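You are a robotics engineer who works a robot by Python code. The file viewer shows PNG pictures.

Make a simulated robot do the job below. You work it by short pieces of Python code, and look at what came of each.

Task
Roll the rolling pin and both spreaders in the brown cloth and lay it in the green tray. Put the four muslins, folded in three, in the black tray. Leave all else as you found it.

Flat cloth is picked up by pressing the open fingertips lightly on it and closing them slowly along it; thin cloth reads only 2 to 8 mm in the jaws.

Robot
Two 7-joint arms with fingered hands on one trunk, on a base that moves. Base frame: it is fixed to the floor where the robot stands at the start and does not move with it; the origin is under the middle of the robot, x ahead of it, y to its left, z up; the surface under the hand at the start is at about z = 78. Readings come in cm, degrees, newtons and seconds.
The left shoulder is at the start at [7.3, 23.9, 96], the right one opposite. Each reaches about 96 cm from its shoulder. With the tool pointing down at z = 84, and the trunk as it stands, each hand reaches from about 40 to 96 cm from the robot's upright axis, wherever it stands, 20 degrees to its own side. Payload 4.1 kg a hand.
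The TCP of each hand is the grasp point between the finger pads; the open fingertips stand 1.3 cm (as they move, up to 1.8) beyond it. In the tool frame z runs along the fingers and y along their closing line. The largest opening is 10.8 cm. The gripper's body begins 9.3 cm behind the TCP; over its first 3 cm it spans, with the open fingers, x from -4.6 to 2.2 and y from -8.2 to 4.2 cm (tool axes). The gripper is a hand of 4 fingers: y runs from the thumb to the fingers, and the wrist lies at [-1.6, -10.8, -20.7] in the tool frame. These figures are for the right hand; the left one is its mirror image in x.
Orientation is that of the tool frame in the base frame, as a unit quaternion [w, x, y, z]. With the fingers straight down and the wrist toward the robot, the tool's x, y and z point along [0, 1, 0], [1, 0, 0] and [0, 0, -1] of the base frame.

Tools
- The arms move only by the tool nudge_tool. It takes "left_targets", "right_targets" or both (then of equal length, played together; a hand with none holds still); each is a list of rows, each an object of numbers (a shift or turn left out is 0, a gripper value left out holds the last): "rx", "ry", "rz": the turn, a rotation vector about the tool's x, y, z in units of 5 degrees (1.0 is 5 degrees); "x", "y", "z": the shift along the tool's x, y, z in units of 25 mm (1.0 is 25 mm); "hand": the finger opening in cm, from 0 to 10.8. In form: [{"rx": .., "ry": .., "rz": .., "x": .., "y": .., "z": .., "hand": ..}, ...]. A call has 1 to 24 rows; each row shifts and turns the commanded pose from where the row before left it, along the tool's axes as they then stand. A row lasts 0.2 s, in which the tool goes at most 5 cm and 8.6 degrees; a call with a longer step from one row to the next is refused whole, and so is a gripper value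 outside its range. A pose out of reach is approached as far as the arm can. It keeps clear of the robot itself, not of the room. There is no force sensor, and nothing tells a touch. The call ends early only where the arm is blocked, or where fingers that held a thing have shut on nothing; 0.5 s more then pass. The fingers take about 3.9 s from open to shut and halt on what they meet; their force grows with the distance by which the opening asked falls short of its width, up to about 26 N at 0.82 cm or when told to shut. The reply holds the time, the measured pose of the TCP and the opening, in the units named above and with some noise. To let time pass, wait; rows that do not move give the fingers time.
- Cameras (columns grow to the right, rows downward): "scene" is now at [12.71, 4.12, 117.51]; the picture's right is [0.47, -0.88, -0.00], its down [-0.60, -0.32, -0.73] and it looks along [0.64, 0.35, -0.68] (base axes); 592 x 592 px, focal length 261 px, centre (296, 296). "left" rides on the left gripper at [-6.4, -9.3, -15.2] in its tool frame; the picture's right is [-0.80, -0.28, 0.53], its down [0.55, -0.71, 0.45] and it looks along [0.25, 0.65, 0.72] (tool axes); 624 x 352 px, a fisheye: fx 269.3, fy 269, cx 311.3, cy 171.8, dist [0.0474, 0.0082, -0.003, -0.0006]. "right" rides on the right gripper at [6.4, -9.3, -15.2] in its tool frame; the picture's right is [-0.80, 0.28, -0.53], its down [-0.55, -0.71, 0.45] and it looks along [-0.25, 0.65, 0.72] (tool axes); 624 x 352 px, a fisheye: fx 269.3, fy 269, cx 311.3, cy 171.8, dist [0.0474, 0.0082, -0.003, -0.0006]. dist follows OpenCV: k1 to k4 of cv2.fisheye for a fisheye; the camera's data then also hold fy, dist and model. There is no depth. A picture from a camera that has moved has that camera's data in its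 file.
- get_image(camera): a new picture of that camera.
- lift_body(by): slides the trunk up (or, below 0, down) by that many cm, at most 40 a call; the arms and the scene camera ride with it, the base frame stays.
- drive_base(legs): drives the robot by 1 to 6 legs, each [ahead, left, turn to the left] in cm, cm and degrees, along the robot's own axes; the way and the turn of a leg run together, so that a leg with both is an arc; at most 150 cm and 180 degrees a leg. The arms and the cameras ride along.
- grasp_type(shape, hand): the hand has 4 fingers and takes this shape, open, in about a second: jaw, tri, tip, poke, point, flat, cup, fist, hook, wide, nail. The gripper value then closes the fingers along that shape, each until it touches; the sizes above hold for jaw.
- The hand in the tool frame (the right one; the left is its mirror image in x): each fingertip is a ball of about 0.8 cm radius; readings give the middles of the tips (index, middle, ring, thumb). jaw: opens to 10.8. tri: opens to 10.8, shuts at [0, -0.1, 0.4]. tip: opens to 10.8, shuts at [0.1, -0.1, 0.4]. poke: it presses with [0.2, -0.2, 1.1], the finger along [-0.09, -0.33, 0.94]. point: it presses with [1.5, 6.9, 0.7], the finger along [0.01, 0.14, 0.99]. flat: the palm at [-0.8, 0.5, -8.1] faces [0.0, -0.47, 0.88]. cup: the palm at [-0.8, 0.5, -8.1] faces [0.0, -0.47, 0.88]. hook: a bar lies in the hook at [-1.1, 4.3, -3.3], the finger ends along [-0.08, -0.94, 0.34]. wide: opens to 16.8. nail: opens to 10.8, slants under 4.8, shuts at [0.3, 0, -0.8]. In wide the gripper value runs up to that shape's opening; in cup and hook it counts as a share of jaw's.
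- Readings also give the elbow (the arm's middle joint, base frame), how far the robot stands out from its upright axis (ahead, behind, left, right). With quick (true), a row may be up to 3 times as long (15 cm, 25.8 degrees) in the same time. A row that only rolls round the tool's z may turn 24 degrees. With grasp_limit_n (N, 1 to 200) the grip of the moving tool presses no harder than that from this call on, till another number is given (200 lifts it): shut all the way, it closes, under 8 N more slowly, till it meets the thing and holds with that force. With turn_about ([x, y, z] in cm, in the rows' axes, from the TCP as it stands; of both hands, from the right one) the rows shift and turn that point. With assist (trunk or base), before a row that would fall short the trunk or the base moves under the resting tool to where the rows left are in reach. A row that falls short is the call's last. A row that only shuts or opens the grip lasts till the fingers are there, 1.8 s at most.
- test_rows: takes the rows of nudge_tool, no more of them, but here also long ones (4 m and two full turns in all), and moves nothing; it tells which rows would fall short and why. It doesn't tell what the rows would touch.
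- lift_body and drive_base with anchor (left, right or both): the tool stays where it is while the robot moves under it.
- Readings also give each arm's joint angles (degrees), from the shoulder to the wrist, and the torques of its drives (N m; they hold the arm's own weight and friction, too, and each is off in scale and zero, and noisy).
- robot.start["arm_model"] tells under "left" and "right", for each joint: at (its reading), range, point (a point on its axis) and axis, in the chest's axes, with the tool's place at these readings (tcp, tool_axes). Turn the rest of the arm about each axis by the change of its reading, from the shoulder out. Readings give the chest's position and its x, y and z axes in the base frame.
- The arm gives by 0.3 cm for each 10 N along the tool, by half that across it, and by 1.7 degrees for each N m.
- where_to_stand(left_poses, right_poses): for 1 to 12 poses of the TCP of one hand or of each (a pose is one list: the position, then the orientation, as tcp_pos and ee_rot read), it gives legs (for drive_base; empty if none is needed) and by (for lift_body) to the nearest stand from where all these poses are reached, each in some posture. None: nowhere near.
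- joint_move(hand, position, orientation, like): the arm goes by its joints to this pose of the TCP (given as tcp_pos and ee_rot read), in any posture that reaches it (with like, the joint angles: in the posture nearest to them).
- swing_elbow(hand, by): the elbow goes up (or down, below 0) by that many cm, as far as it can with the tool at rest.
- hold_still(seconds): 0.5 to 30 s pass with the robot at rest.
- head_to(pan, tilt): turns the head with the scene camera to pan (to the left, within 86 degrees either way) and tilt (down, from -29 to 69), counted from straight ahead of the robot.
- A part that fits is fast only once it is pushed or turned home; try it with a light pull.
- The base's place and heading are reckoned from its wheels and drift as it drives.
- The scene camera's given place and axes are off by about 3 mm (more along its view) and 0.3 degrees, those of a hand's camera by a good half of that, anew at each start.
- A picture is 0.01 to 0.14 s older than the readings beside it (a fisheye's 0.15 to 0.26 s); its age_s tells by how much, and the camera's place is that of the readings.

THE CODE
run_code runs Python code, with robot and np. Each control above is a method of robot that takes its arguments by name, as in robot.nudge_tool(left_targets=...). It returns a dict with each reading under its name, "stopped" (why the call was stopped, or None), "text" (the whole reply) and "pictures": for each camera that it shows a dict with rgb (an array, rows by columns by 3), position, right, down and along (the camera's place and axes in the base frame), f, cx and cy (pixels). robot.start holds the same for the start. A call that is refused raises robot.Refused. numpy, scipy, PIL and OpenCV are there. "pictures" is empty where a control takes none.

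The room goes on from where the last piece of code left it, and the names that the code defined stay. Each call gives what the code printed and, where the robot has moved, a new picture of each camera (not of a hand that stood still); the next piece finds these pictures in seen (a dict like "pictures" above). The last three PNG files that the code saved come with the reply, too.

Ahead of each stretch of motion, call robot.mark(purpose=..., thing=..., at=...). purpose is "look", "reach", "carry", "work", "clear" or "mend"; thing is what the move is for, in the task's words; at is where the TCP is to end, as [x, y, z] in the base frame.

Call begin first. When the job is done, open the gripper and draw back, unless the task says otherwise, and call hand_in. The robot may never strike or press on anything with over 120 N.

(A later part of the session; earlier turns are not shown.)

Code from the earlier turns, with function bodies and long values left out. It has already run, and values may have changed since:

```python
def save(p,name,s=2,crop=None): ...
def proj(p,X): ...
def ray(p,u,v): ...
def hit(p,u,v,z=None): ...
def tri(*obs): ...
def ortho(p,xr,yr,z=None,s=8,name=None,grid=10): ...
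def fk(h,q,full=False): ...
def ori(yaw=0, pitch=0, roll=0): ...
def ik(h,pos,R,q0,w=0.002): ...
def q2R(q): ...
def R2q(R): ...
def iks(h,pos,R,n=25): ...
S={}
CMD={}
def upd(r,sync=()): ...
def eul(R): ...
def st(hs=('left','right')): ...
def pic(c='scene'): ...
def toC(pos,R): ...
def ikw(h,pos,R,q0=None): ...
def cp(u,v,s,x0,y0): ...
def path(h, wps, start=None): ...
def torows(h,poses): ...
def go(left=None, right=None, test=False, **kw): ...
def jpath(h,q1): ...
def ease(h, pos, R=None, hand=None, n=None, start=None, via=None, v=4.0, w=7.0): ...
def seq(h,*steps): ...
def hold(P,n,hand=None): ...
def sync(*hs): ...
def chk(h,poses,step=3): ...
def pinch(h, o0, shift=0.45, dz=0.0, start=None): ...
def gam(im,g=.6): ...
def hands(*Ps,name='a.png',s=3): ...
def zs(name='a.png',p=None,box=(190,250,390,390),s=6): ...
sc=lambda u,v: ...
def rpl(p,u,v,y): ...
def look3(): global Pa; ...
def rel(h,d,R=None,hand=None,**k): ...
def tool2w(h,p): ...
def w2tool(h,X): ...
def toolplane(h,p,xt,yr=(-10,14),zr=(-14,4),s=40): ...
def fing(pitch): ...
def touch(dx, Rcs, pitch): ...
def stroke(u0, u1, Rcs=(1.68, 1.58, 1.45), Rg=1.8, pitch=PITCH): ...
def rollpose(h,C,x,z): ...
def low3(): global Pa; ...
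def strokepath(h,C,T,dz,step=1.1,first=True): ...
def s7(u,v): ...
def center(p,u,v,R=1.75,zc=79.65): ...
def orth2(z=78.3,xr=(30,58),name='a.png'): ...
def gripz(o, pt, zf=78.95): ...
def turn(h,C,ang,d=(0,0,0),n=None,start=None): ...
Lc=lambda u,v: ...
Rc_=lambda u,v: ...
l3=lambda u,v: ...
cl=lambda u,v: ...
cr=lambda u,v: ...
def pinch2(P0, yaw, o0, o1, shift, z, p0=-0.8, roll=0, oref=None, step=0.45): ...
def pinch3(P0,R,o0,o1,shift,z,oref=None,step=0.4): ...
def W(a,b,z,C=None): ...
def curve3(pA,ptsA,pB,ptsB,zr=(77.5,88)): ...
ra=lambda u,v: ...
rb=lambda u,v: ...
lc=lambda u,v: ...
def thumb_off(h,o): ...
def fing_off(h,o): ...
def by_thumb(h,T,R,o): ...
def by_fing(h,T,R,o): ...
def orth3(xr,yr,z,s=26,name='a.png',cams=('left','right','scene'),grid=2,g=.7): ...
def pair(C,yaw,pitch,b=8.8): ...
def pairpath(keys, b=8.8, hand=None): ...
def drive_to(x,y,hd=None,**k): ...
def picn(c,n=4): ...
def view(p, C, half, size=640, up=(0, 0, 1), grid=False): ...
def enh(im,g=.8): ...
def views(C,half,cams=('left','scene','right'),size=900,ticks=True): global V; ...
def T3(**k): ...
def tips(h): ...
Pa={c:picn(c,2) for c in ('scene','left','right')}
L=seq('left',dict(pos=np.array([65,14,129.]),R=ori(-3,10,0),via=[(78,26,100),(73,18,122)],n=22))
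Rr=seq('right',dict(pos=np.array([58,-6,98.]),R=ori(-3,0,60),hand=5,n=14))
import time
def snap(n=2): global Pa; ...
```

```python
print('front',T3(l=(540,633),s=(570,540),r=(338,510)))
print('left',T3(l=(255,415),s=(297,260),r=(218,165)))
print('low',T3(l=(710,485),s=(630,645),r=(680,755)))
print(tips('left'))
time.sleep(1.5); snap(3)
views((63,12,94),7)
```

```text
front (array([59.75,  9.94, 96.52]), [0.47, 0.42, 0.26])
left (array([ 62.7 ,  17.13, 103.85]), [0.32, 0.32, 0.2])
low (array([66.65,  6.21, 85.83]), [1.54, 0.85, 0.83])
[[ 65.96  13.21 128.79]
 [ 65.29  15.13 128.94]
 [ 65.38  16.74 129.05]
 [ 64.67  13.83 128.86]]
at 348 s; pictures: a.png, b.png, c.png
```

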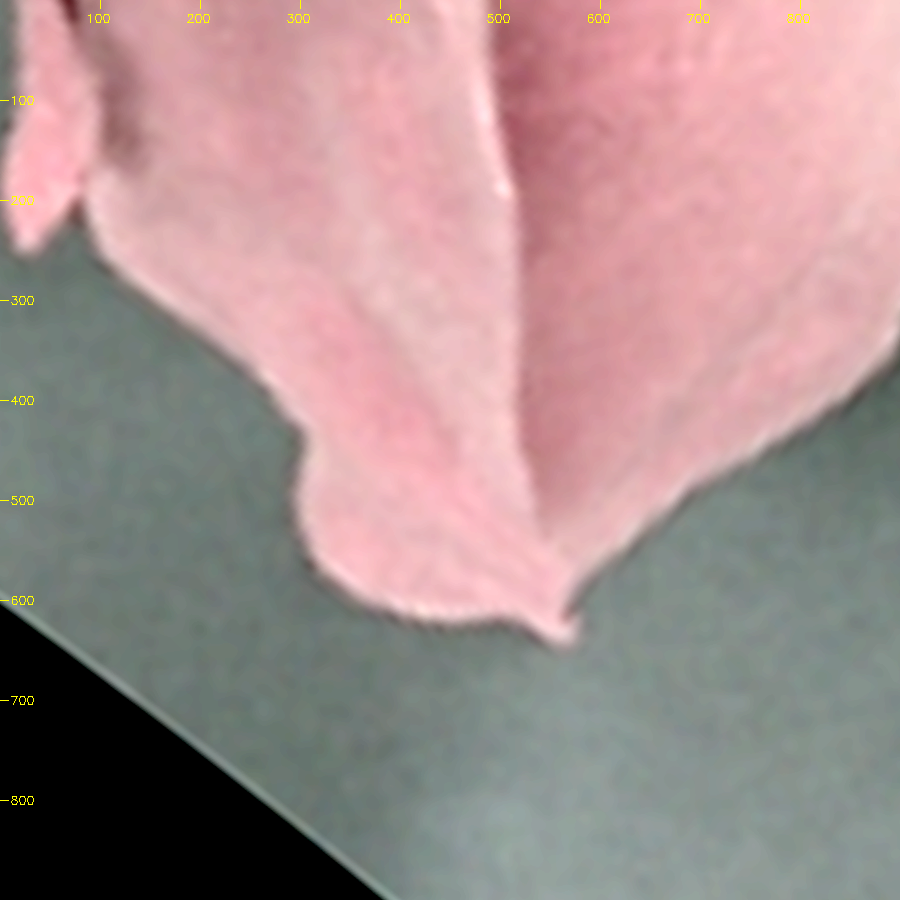

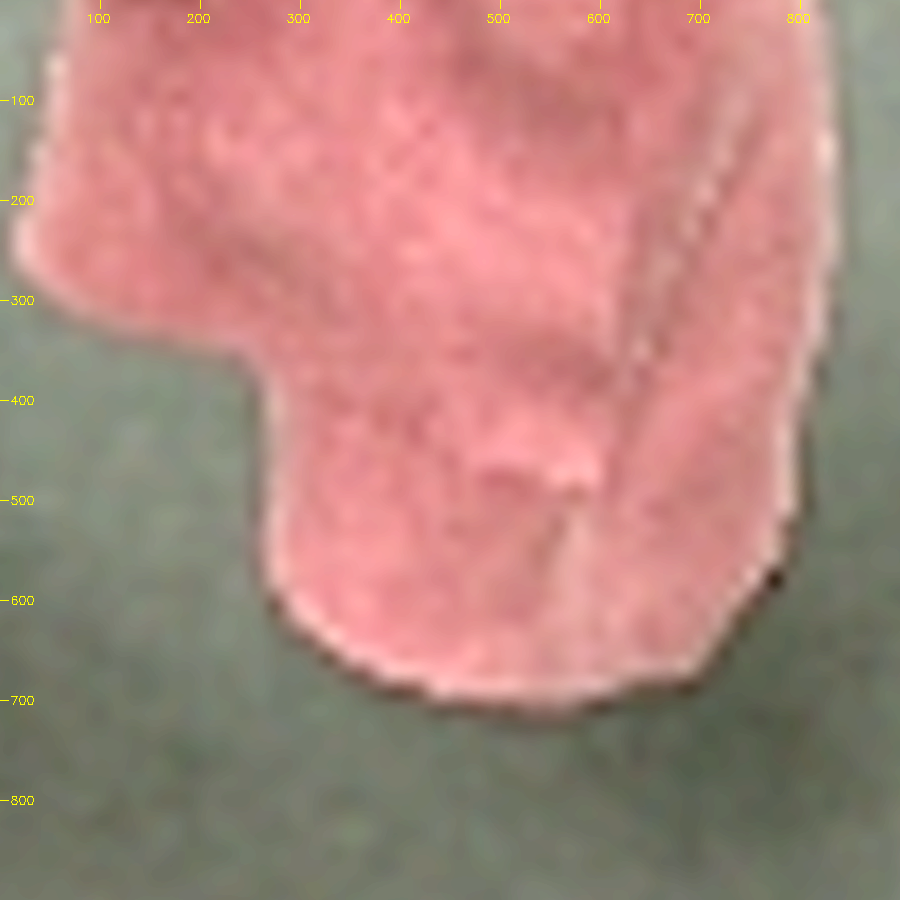

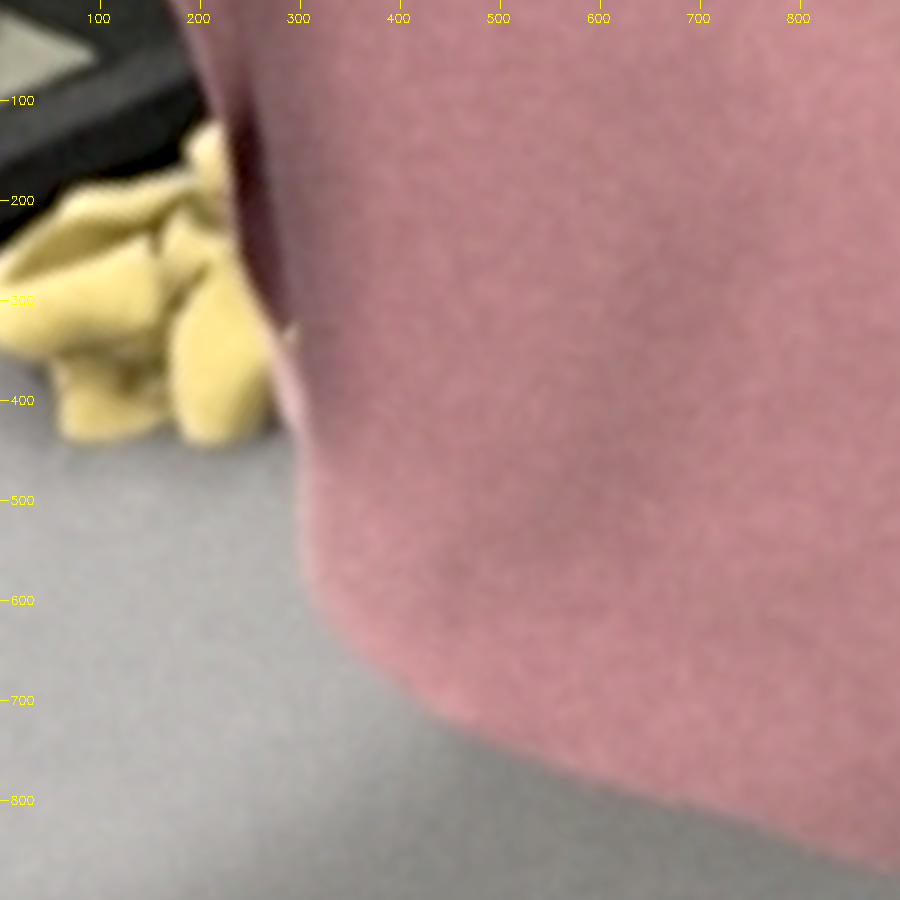

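```python
B=np.array([59.75,9.94,96.5]); R2=ori(-23,0,72)
G2=B+[0.25,0.2,1.5]+1.2*np.array([0.39,0.92,0])-0.4*R2[:,1]
print(G2,R2.round(2))
pre=G2-5.0*R2[:,2]
P=seq('right',dict(pos=pre,R=R2,hand=3.2,via=[pre-4*R2[:,2]]))
chk('right',P,2)
robot.mark(purpose='reach',thing='pink muslin',at=G2.tolist())
r=go(None,P); st(['right']); print(tips('right'))
snap(3); views(B+[0,0,1.5],7)
```

```text
[60.09979806 11.40029245 98.        ] [[ 0.12  0.92  0.37]
 [ 0.28 -0.39  0.88]
 [ 0.95  0.   -0.31]]
right [58. -4. 98.] [17.0, 52.0, -18.0, 118.0, 69.0, -40.0, 61.0] 0.0 [ 14. -34. 100.]
right [ 57.   2. 100.] [13.0, 33.0, -16.0, 125.0, 40.0, -48.0, 78.0] 0.0 [ 13. -25.  91.]
right [ 58.   7. 100.] [11.0, 18.0, -19.0, 124.0, 21.0, -51.0, 84.0] 0.0 [ 13. -16.  87.]
t 349.8 base [-3.93, 20.19, -3.1] chest [-3.27, 19.74, 122.03]
right [58.22, 7.19, 99.62] [-23.2  -0.4  72. ] open 3.33 err [-0.02  0.17  0.07] q [12.0, 22.0, -21.0, 125.0, 20.0, -49.0, 88.0] elb [12.71, -17.7, 87.5]
[[ 60.69   6.88 100.35]
 [ 60.42   6.34  98.49]
 [ 60.12   5.48  96.96]
 [ 56.     8.37  99.34]]
at 350 s; pictures: scene, right, a.png, b.png, c.png
```

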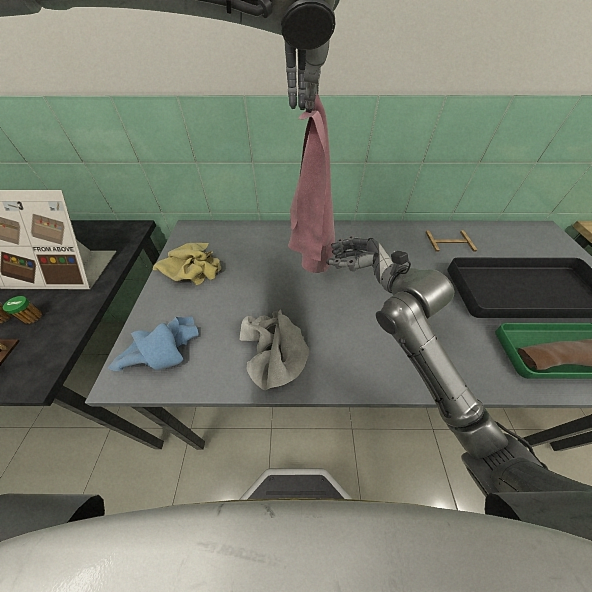

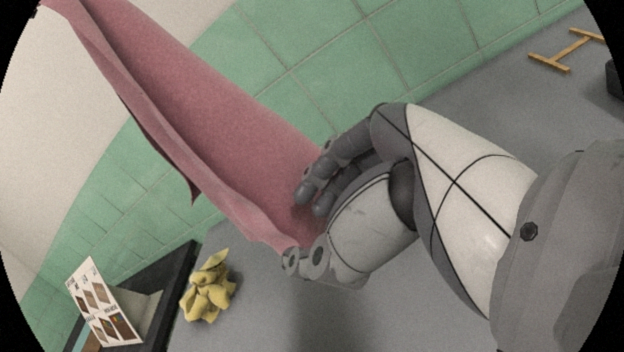

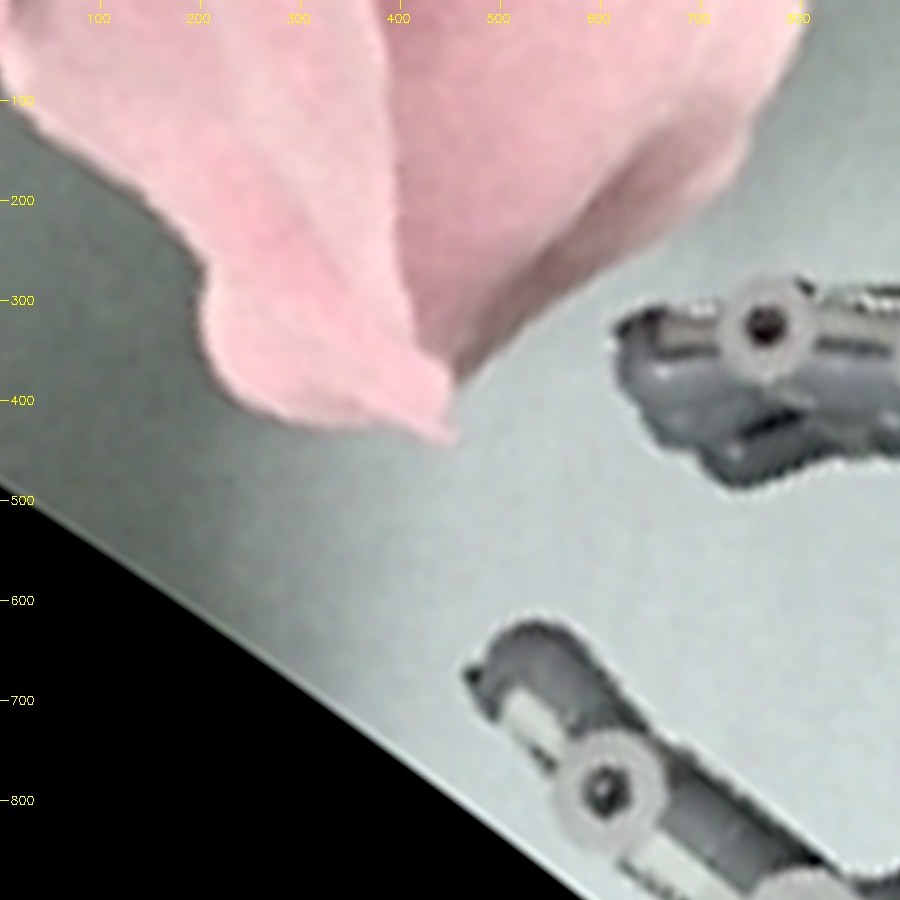

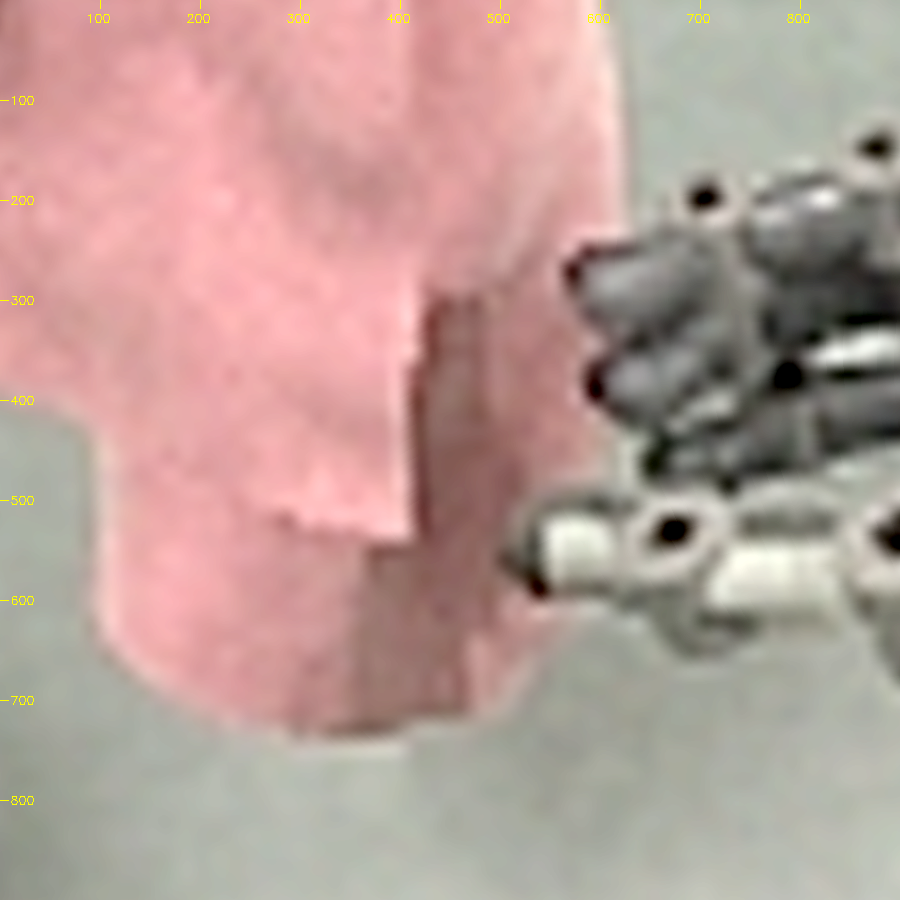

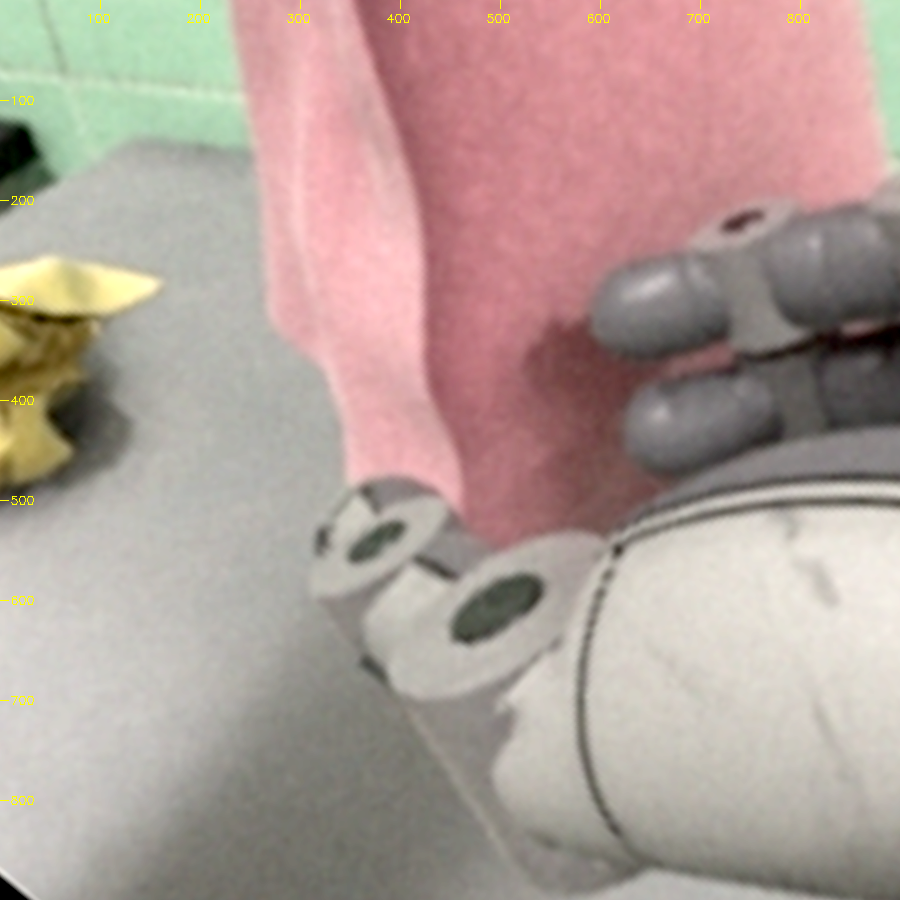

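```python
print('B',T3(l=(458,442),s=(412,540)))
print('idx',T3(l=(665,355),s=(625,280),r=(640,305)),T3(l=(665,355),s=(625,280)))
print('thumb',T3(l=(535,670),s=(560,545)))
print(curve3(V['right'],[(462,500),(450,445),(428,390),(423,300),(415,200)],V['scene'],[(412,540),(412,400),(425,290),(418,150),(415,0)],zr=(94,106)))
print(curve3(V['right'],[(462,500),(450,445),(428,390),(423,300),(415,200)],V['left'],[(458,442),(450,380),(417,340),(397,240),(385,100),(375,0)],zr=(94,106)))
for c in V: print(c,proj(V[c],tips('right')).round().tolist())
```

```text
B (array([60.33, 10.13, 95.54]), [0.23, 0.23])
idx (array([ 61.02,   6.99, 100.25]), [0.21, 0.13, 0.11]) (array([ 61.14,   6.92, 100.03]), [0.14, 0.14])
thumb (array([56.42,  8.56, 98.86]), [0.23, 0.23])
[[ 60.45  10.37  96.4    1.  ]
 [ 60.48  10.44  97.49   2.18]
 [ 60.25  10.5   98.69   1.4 ]
 [ 60.33  10.34 100.29   2.62]
 [ 60.66  10.4  101.77   0.96]]
[[ 59.94  10.01  96.86  12.04]
 [ 59.79   9.94  98.06   9.67]
 [ 59.5    9.96  99.26  16.86]
 [ 59.45   9.72 100.86   0.3 ]
 [ 59.82   9.81 102.23   1.29]]
left [[657.0, 378.0], [686.0, 420.0], [733.0, 459.0], [531.0, 692.0]]
scene [[643.0, 283.0], [671.0, 384.0], [721.0, 466.0], [595.0, 541.0]]
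right [[645.0, 314.0], [681.0, 440.0], [734.0, 547.0], [396.0, 548.0]]
at 350 s; pictures: none, as the robot has not moved
```

```python
G2=np.array([60.2,11.35,97.6])
P=seq('right',dict(pos=G2,n=5))
P+=[(G2,R2,o) for o in (2.6,2.0,1.4,0,0,0)]
r=go(None,P,grasp_limit_n=15); st(['right']); print(tips('right'))
snap(2); views(G2,7)
```

```text
t 355.6 base [-3.93, 20.19, -3.1] chest [-3.26, 19.8, 122.03]
right [60.19, 11.39, 97.66] [-23.5  -0.4  71.9] open 0.0 err [-0.01  0.04  0.06] q [14.0, 15.0, -24.0, 119.0, 14.0, -47.0, 87.0] elb [14.0, -13.2, 86.5]
[[60.86 11.96 98.32]
 [60.45 11.44 96.67]
 [59.71 10.62 95.09]
 [59.87 11.98 97.61]]
at 356 s; pictures: scene, right, a.png, b.png, c.png
```

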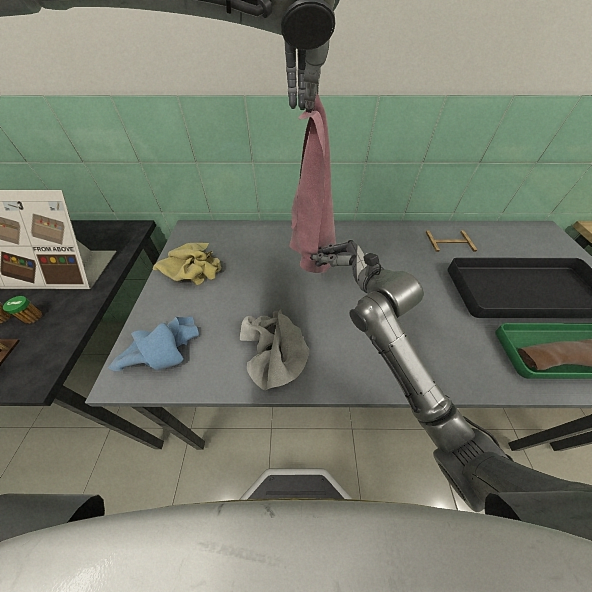

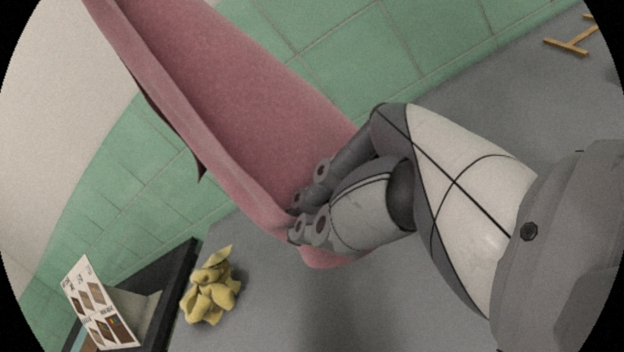

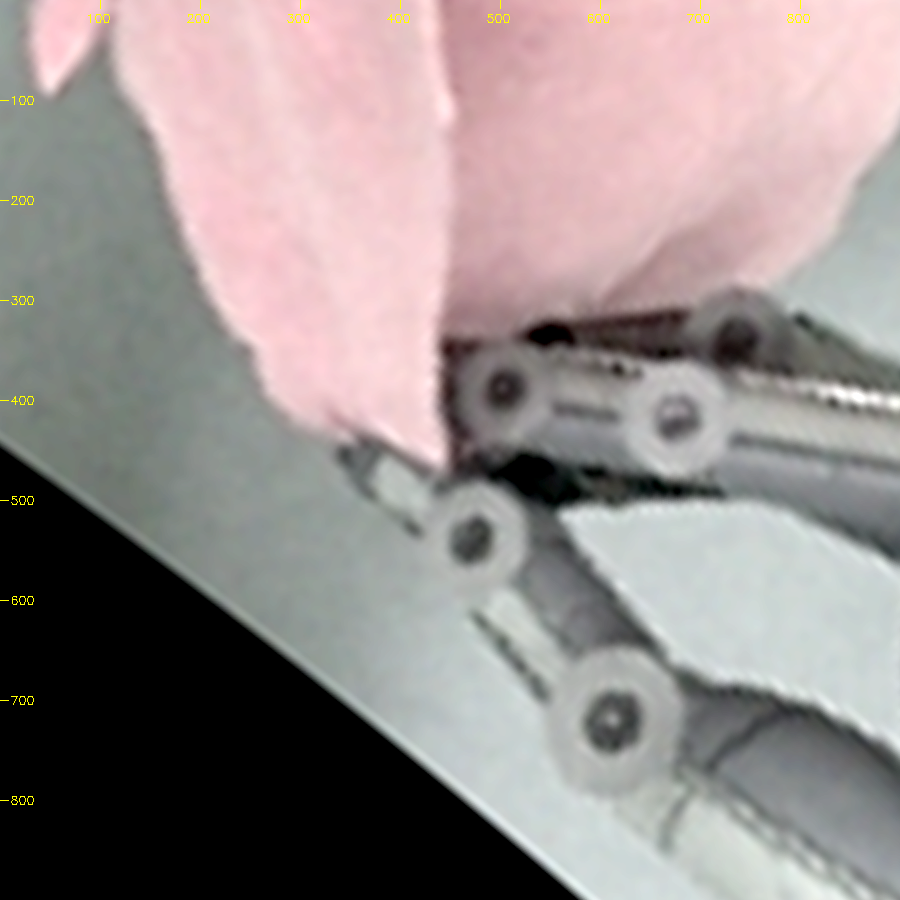

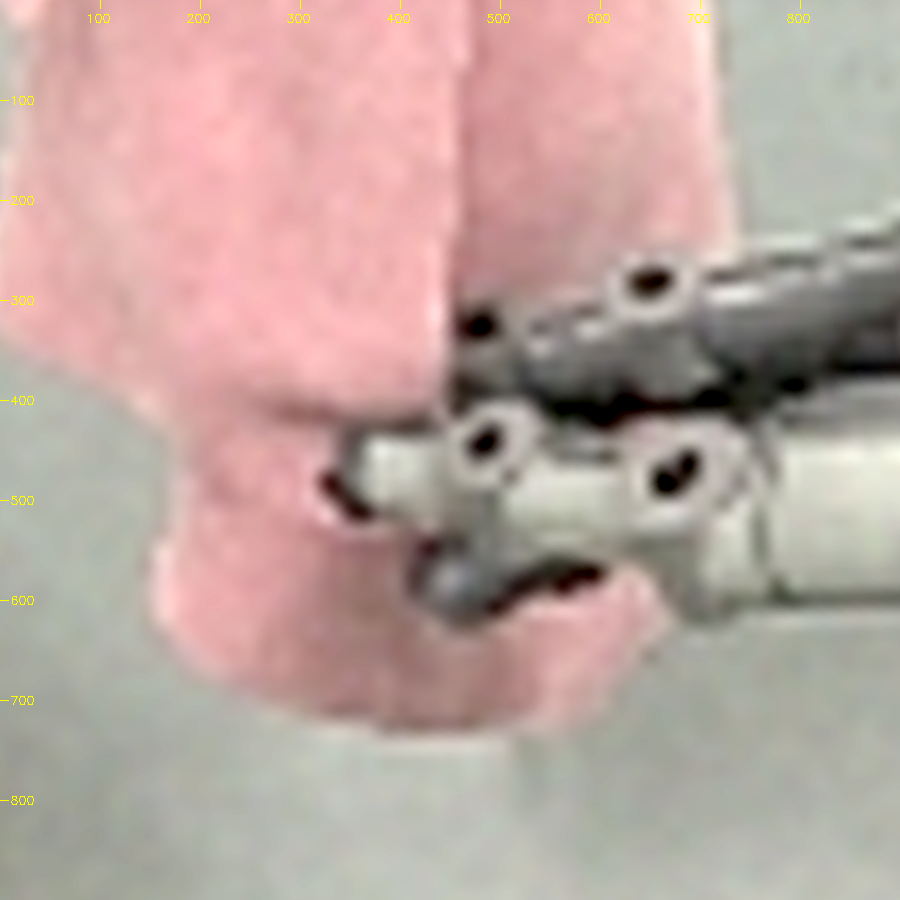

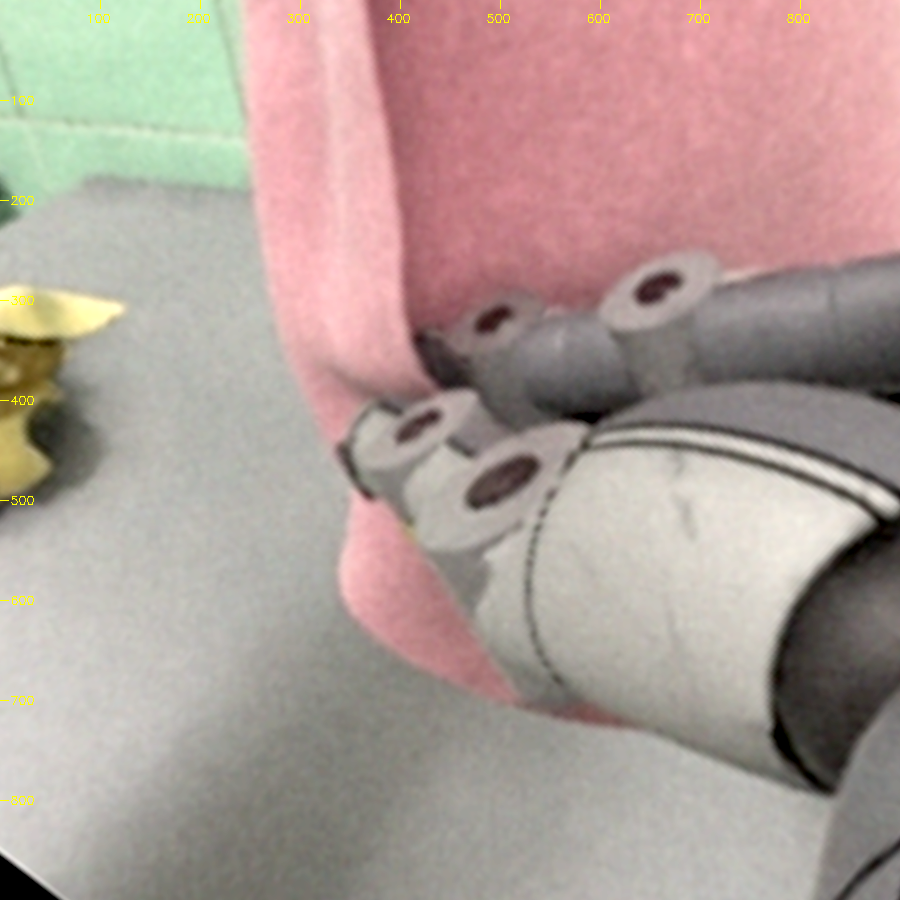

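```python
robot.mark(purpose='work',thing='pink muslin',at=[59,3,120])
l,r_=pair((59.5,17.5,120),-3,10,14.5)
L=seq('left',dict(pos=l[0],R=l[1],via=[(63,22,126)],n=16))
Rr=seq('right',dict(pos=r_[0],R=r_[1],via=[(59,4,106)],n=16))
print(np.round([np.linalg.norm(a[0]-b[0]) for a,b in zip(L,Rr)],1))
chk('left',L,4); chk('right',Rr,4)
r=go(L,Rr); st()
time.sleep(1); snap(2); views((59.5,17.5,104),24)
```

```text
[31.1 29.8 28.5 27.4 26.4 25.7 25.1 24.8 24.6 24.7 25.1 25.6 26.4 27.3
 28.4 29. ]
left [ 64.  18. 127.] [114.0, 49.0, -85.0, 108.0, 71.0, -77.0, 88.0] 0.0 [ 38.  53. 144.]
left [ 63.  23. 125.] [111.0, 56.0, -86.0, 116.0, 68.0, -76.0, 90.0] 0.0 [ 37.  58. 143.]
left [ 61.  28. 122.] [108.0, 63.0, -87.0, 123.0, 65.0, -74.0, 90.0] 0.0 [ 35.  62. 141.]
left [ 60.  32. 120.] [105.0, 69.0, -88.0, 128.0, 61.0, -72.0, 90.0] 0.0 [ 33.  66. 140.]
right [ 60.   8. 102.] [23.0, 26.0, -24.0, 126.0, 19.0, -66.0, 84.0] 0.0 [ 20. -20.  91.]
right [ 59.   5. 108.] [37.0, 35.0, -26.0, 130.0, 28.0, -85.0, 80.0] 0.0 [ 27. -24.  99.]
right [ 59.   4. 114.] [53.0, 40.0, -29.0, 129.0, 37.0, -102.0, 74.0] 0.0 [ 33. -24. 108.]
right [ 59.   3. 120.] [67.0, 41.0, -34.0, 125.0, 44.0, -113.0, 66.0] 0.0 [ 37. -23. 116.]
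t 360.0 base [-3.93, 20.19, -3.1] chest [-3.2, 19.86, 122.2]
left [60.23, 32.06, 119.98] [-2.9 10.1  0.2] open 0.21 err [-0.03  0.08 -0.02] q [105.0, 69.0, -88.0, 129.0, 61.0, -73.0, 90.0] elb [32.7, 66.2, 139.9]
right [58.73, 3.1, 120.04] [-3.3 10.   0. ] open 0.0 err [-0.01  0.08  0.04] q [72.0, 50.0, -43.0, 127.0, 51.0, -105.0, 75.0] elb [35.5, -26.2, 121.7]
at 362 s; pictures: scene, right, left, a.png, b.png, c.png
```

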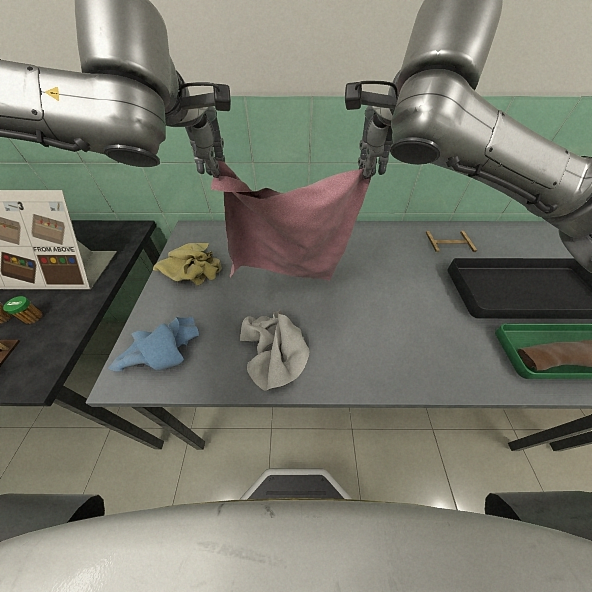

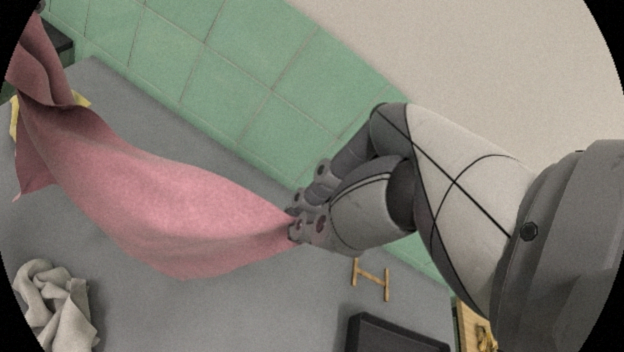

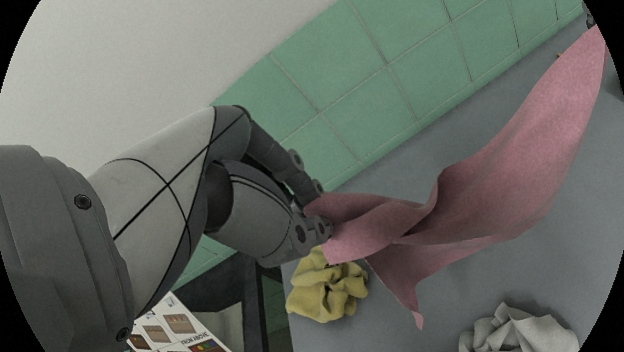

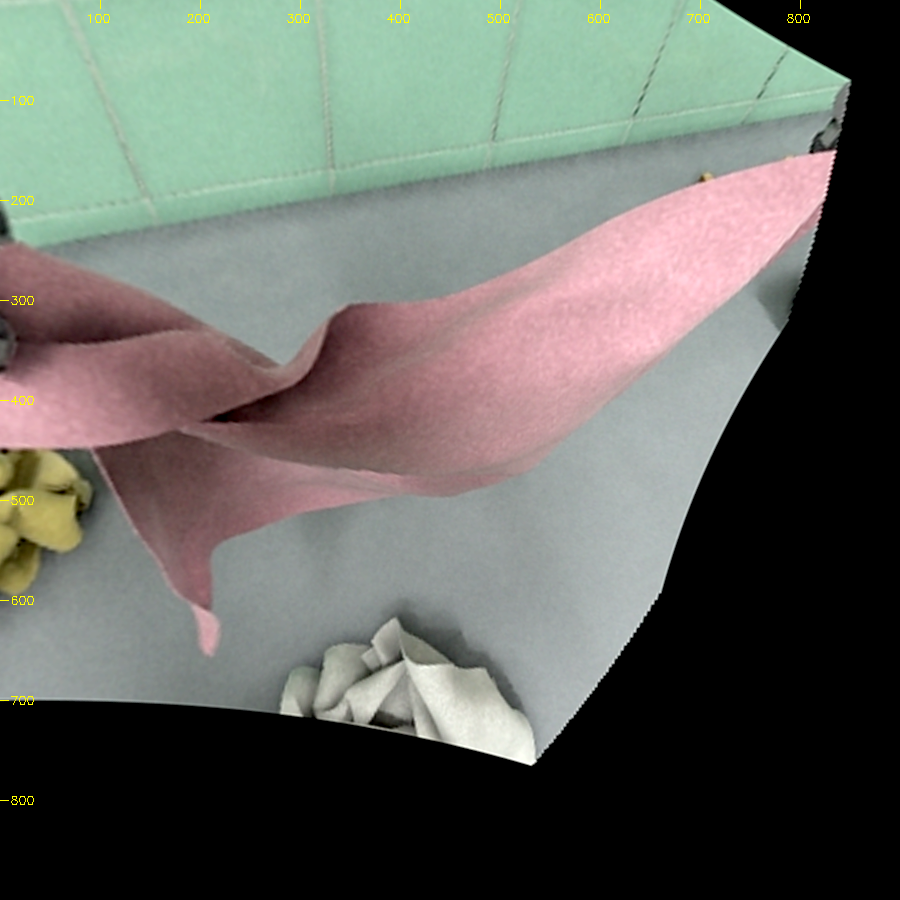

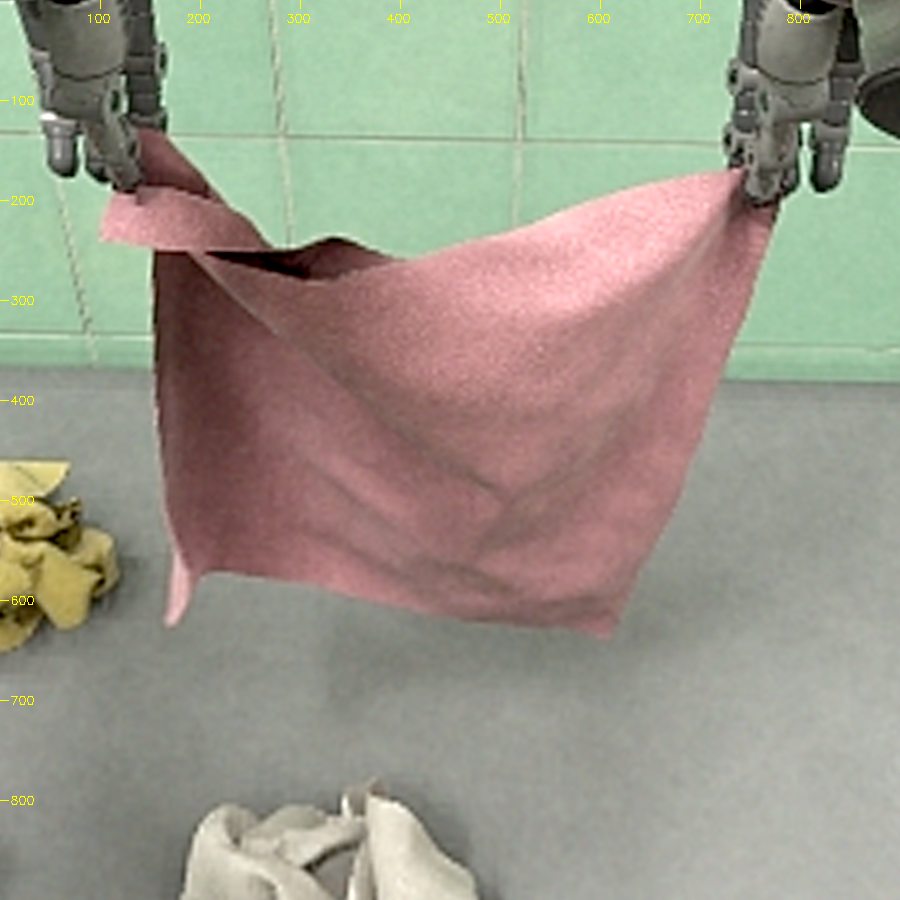

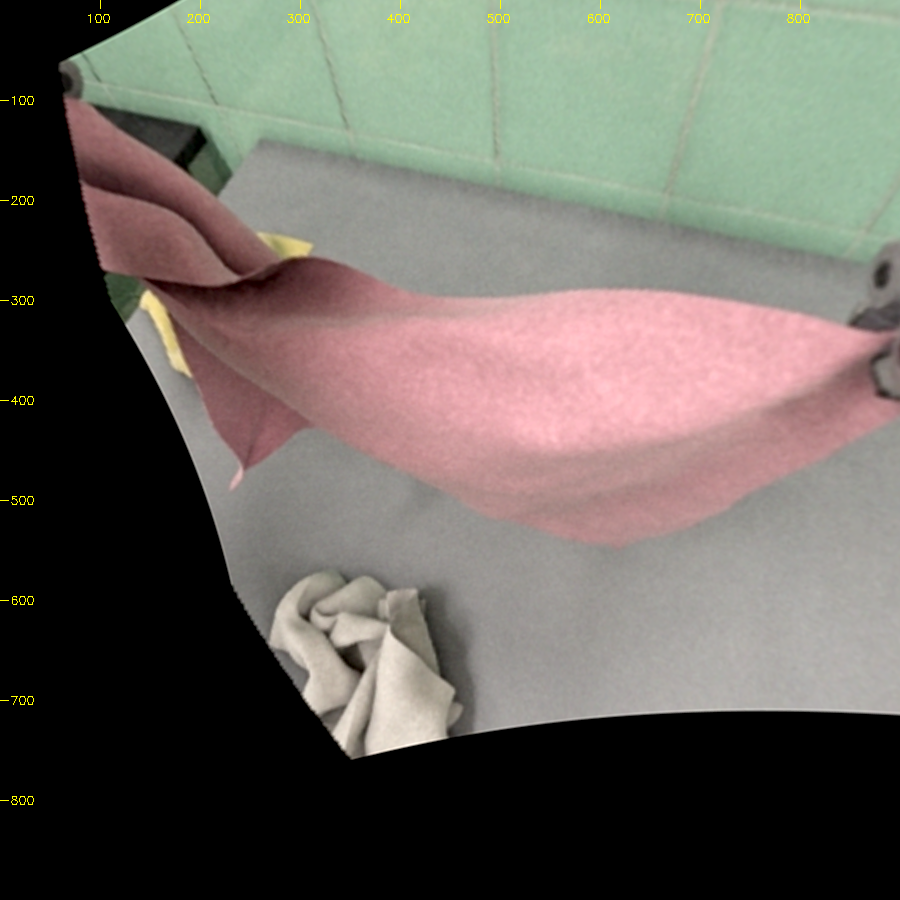

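```python
RL=ori(15,0,-65)
L=seq('left',dict(pos=np.array([61,22.5,98.5]),R=RL,via=[(60.5,30,107)],n=16))
Rr=seq('right',dict(pos=np.array([62,16,128.]),R=ori(-3,15,0),via=[(61,9,126)],n=16))
print(np.round([np.linalg.norm(a[0]-b[0]) for a,b in zip(L,Rr)],1))
chk('left',L,4); chk('right',Rr,4)
go(L,Rr,test=True)
```

```text
[28.5 27.7 27.  26.4 26.  25.7 25.6 25.7 25.9 26.2 26.7 27.3 28.  28.8
 29.7 30.2]
left [ 60.  31. 115.] [93.0, 72.0, -87.0, 131.0, 48.0, -62.0, 104.0] 0.0 [ 33.  69. 134.]
left [ 61.  29. 109.] [75.0, 70.0, -82.0, 130.0, 30.0, -52.0, 121.0] 0.0 [ 33.  71. 126.]
left [ 61.  26. 103.] [55.0, 63.0, -72.0, 124.0, 10.0, -45.0, 136.0] 0.0 [ 32.  71. 116.]
left [61. 22. 98.] [38.0, 51.0, -62.0, 116.0, -6.0, -37.0, 145.0] 0.0 [ 29.  68. 104.]
right [ 60.   6. 122.] [76.0, 47.0, -44.0, 123.0, 50.0, -106.0, 75.0] 0.0 [ 38. -24. 123.]
right [ 61.   9. 125.] [81.0, 43.0, -46.0, 119.0, 50.0, -107.0, 76.0] 0.0 [ 39. -21. 125.]
right [ 61.  13. 127.] [85.0, 38.0, -48.0, 114.0, 48.0, -108.0, 77.0] 0.0 [ 41. -17. 127.]
right [ 62.  16. 128.] [89.0, 34.0, -50.0, 111.0, 47.0, -108.0, 78.0] 0.0 [ 41. -14. 128.]
every row is in reach
left fingertips at the last pose, as now bent (base frame): [[62.1, 22.1, 99.0], [61.2, 22.9, 97.4], [61.0, 23.7, 96.0], [60.7, 22.3, 98.6]]
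right fingertips at the last pose, as now bent (base frame): [[62.6, 17.1, 127.7], [62.1, 15.2, 127.7], [61.8, 13.4, 128.0], [61.7, 16.3, 127.5]]
at 362 s; pictures: scene
```

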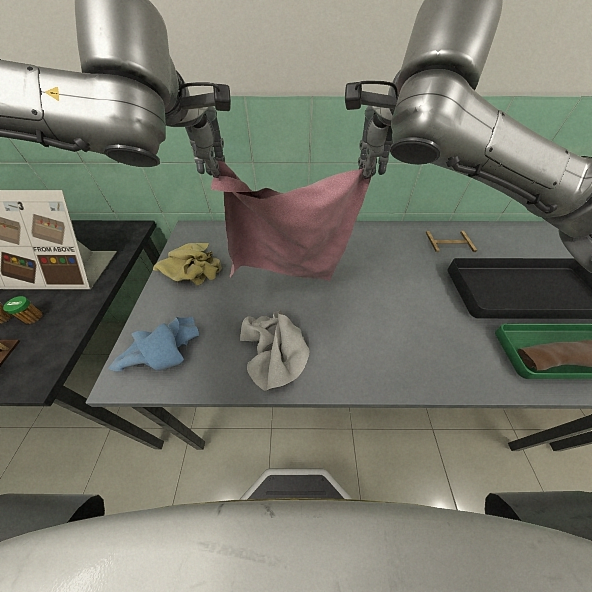

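```python
print('D',T3(l=(210,655),s=(170,628),r=(233,488)))
robot.mark(purpose='mend',thing='pink muslin',at=[61,22.5,98.5])
L+=[(L[-1][0],RL,o) for o in (1.5,2.5,3.4)]
L+=ease('left',L[-1][0]-5.5*RL[:,2],start=L[-1][:2],n=4)
r=go(L,Rr); st()
time.sleep(1.5); snap(2); views((61,18,100),16)
```

```text
D (array([55.91, 33.19, 94.77]), [0.09, 0.29, 0.38])
t 368.9 base [-3.93, 20.19, -3.1] chest [-3.21, 19.96, 122.1]
left [59.71, 27.32, 100.79] [ 15.2  -0.1 -65.2] open 3.38 err [ 0.    0.01 -0.03] q [38.0, 61.0, -62.0, 121.0, -6.0, -34.0, 150.0] elb [26.6, 72.3, 108.5]
right [61.97, 16.16, 128.0] [-3.3 14.7 -0.1] open 0.0 err [-0.03  0.16  0.  ] q [94.0, 40.0, -57.0, 112.0, 54.0, -102.0, 83.0] elb [40.0, -15.7, 132.2]
at 371 s; pictures: scene, right, left, a.png, b.png, c.png
```

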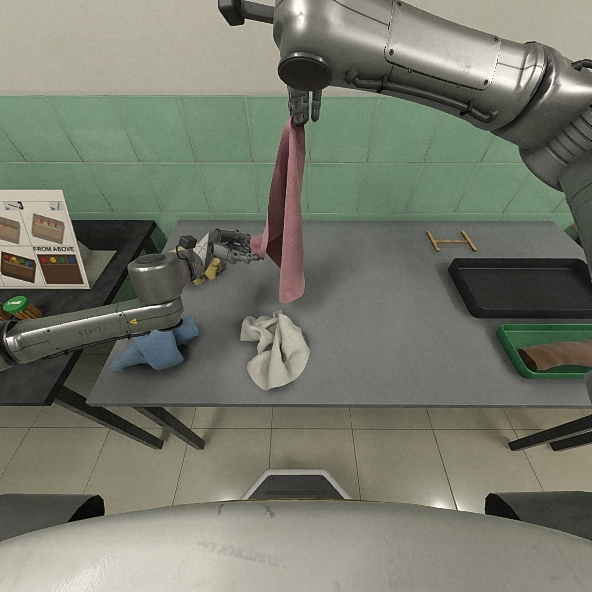

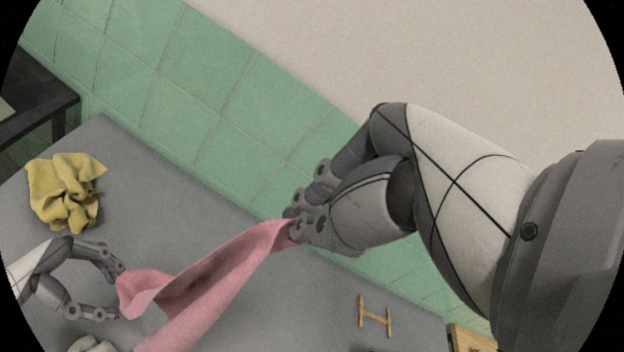

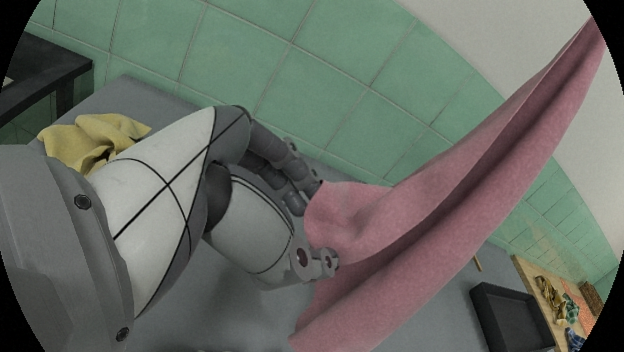

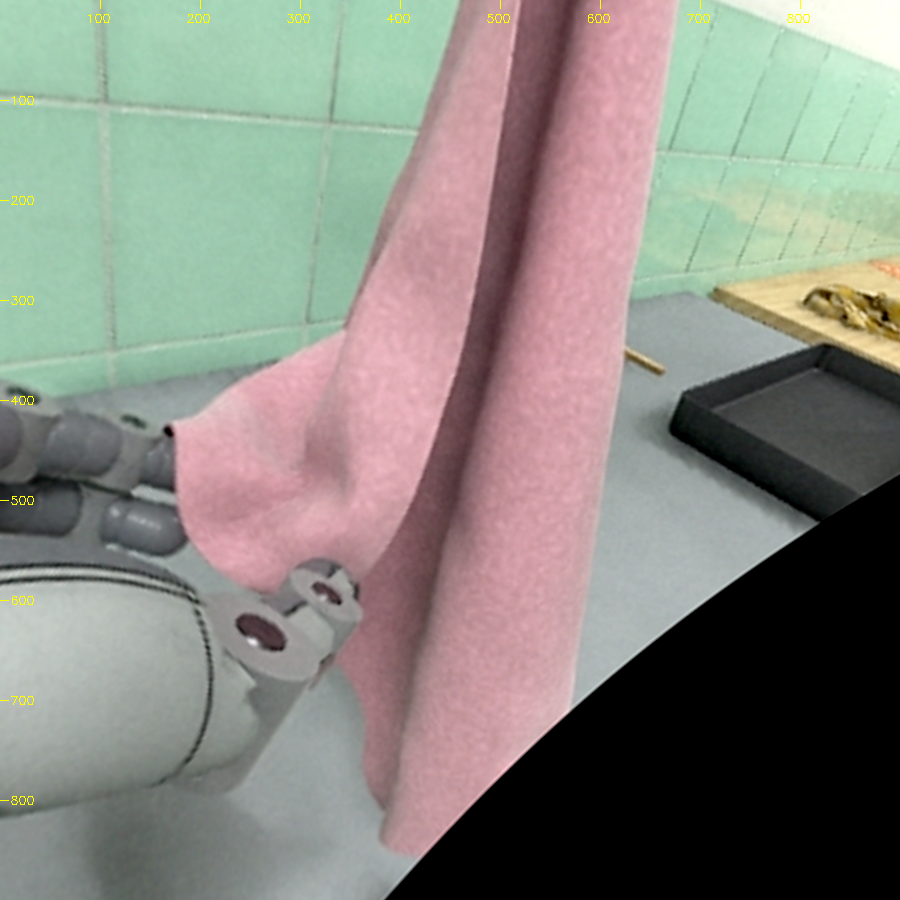

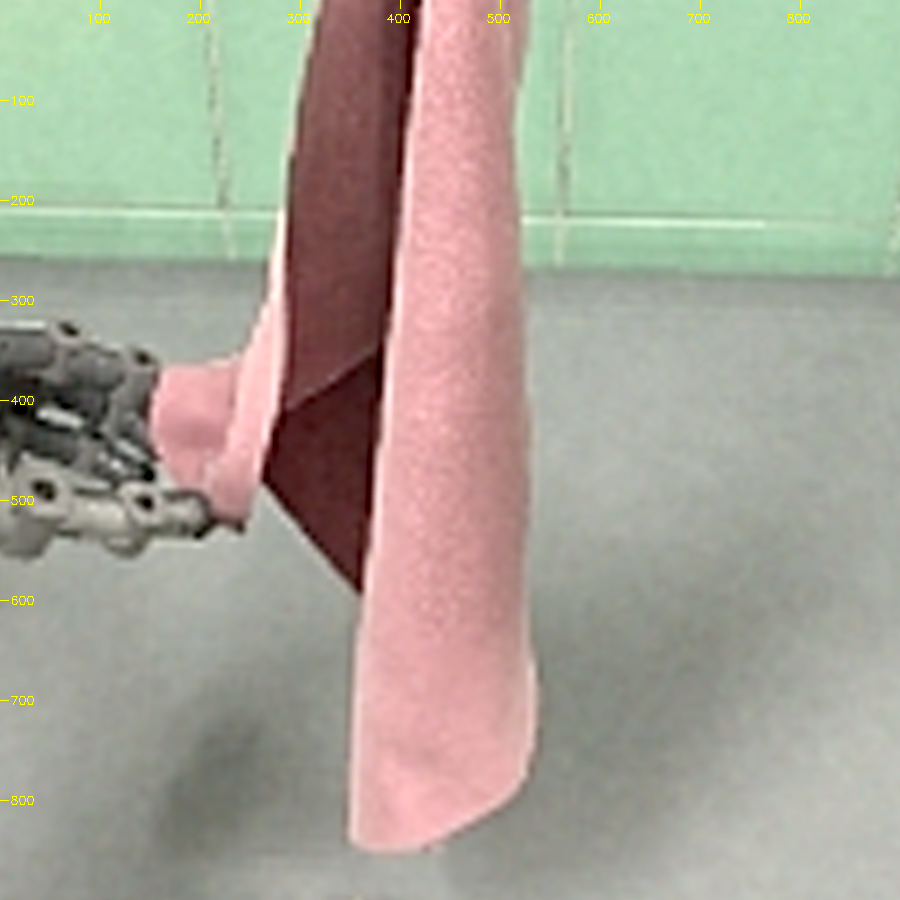

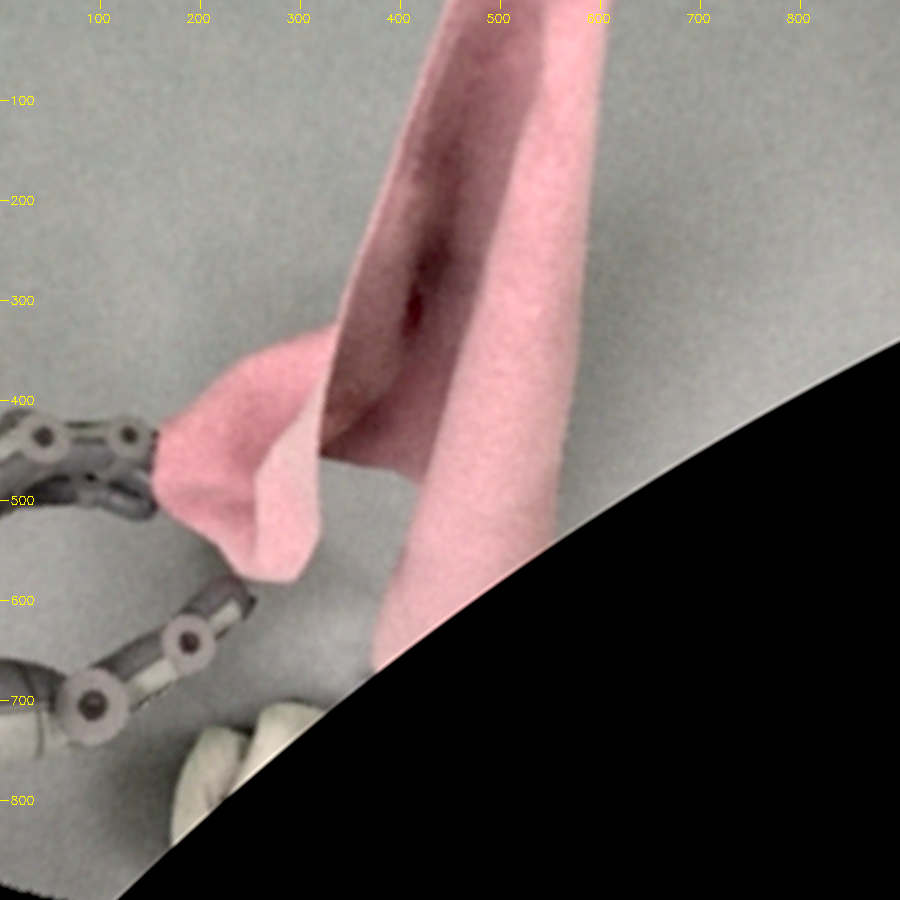

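```python
print(tips('left'))
snap(4); views((61,25,100),6)
```

```text
[[ 62.29  27.12 101.37]
 [ 62.17  28.02  99.69]
 [ 61.82  29.01  98.3 ]
 [ 57.4   26.46 100.45]]
at 371 s; pictures: a.png, b.png, c.png
```

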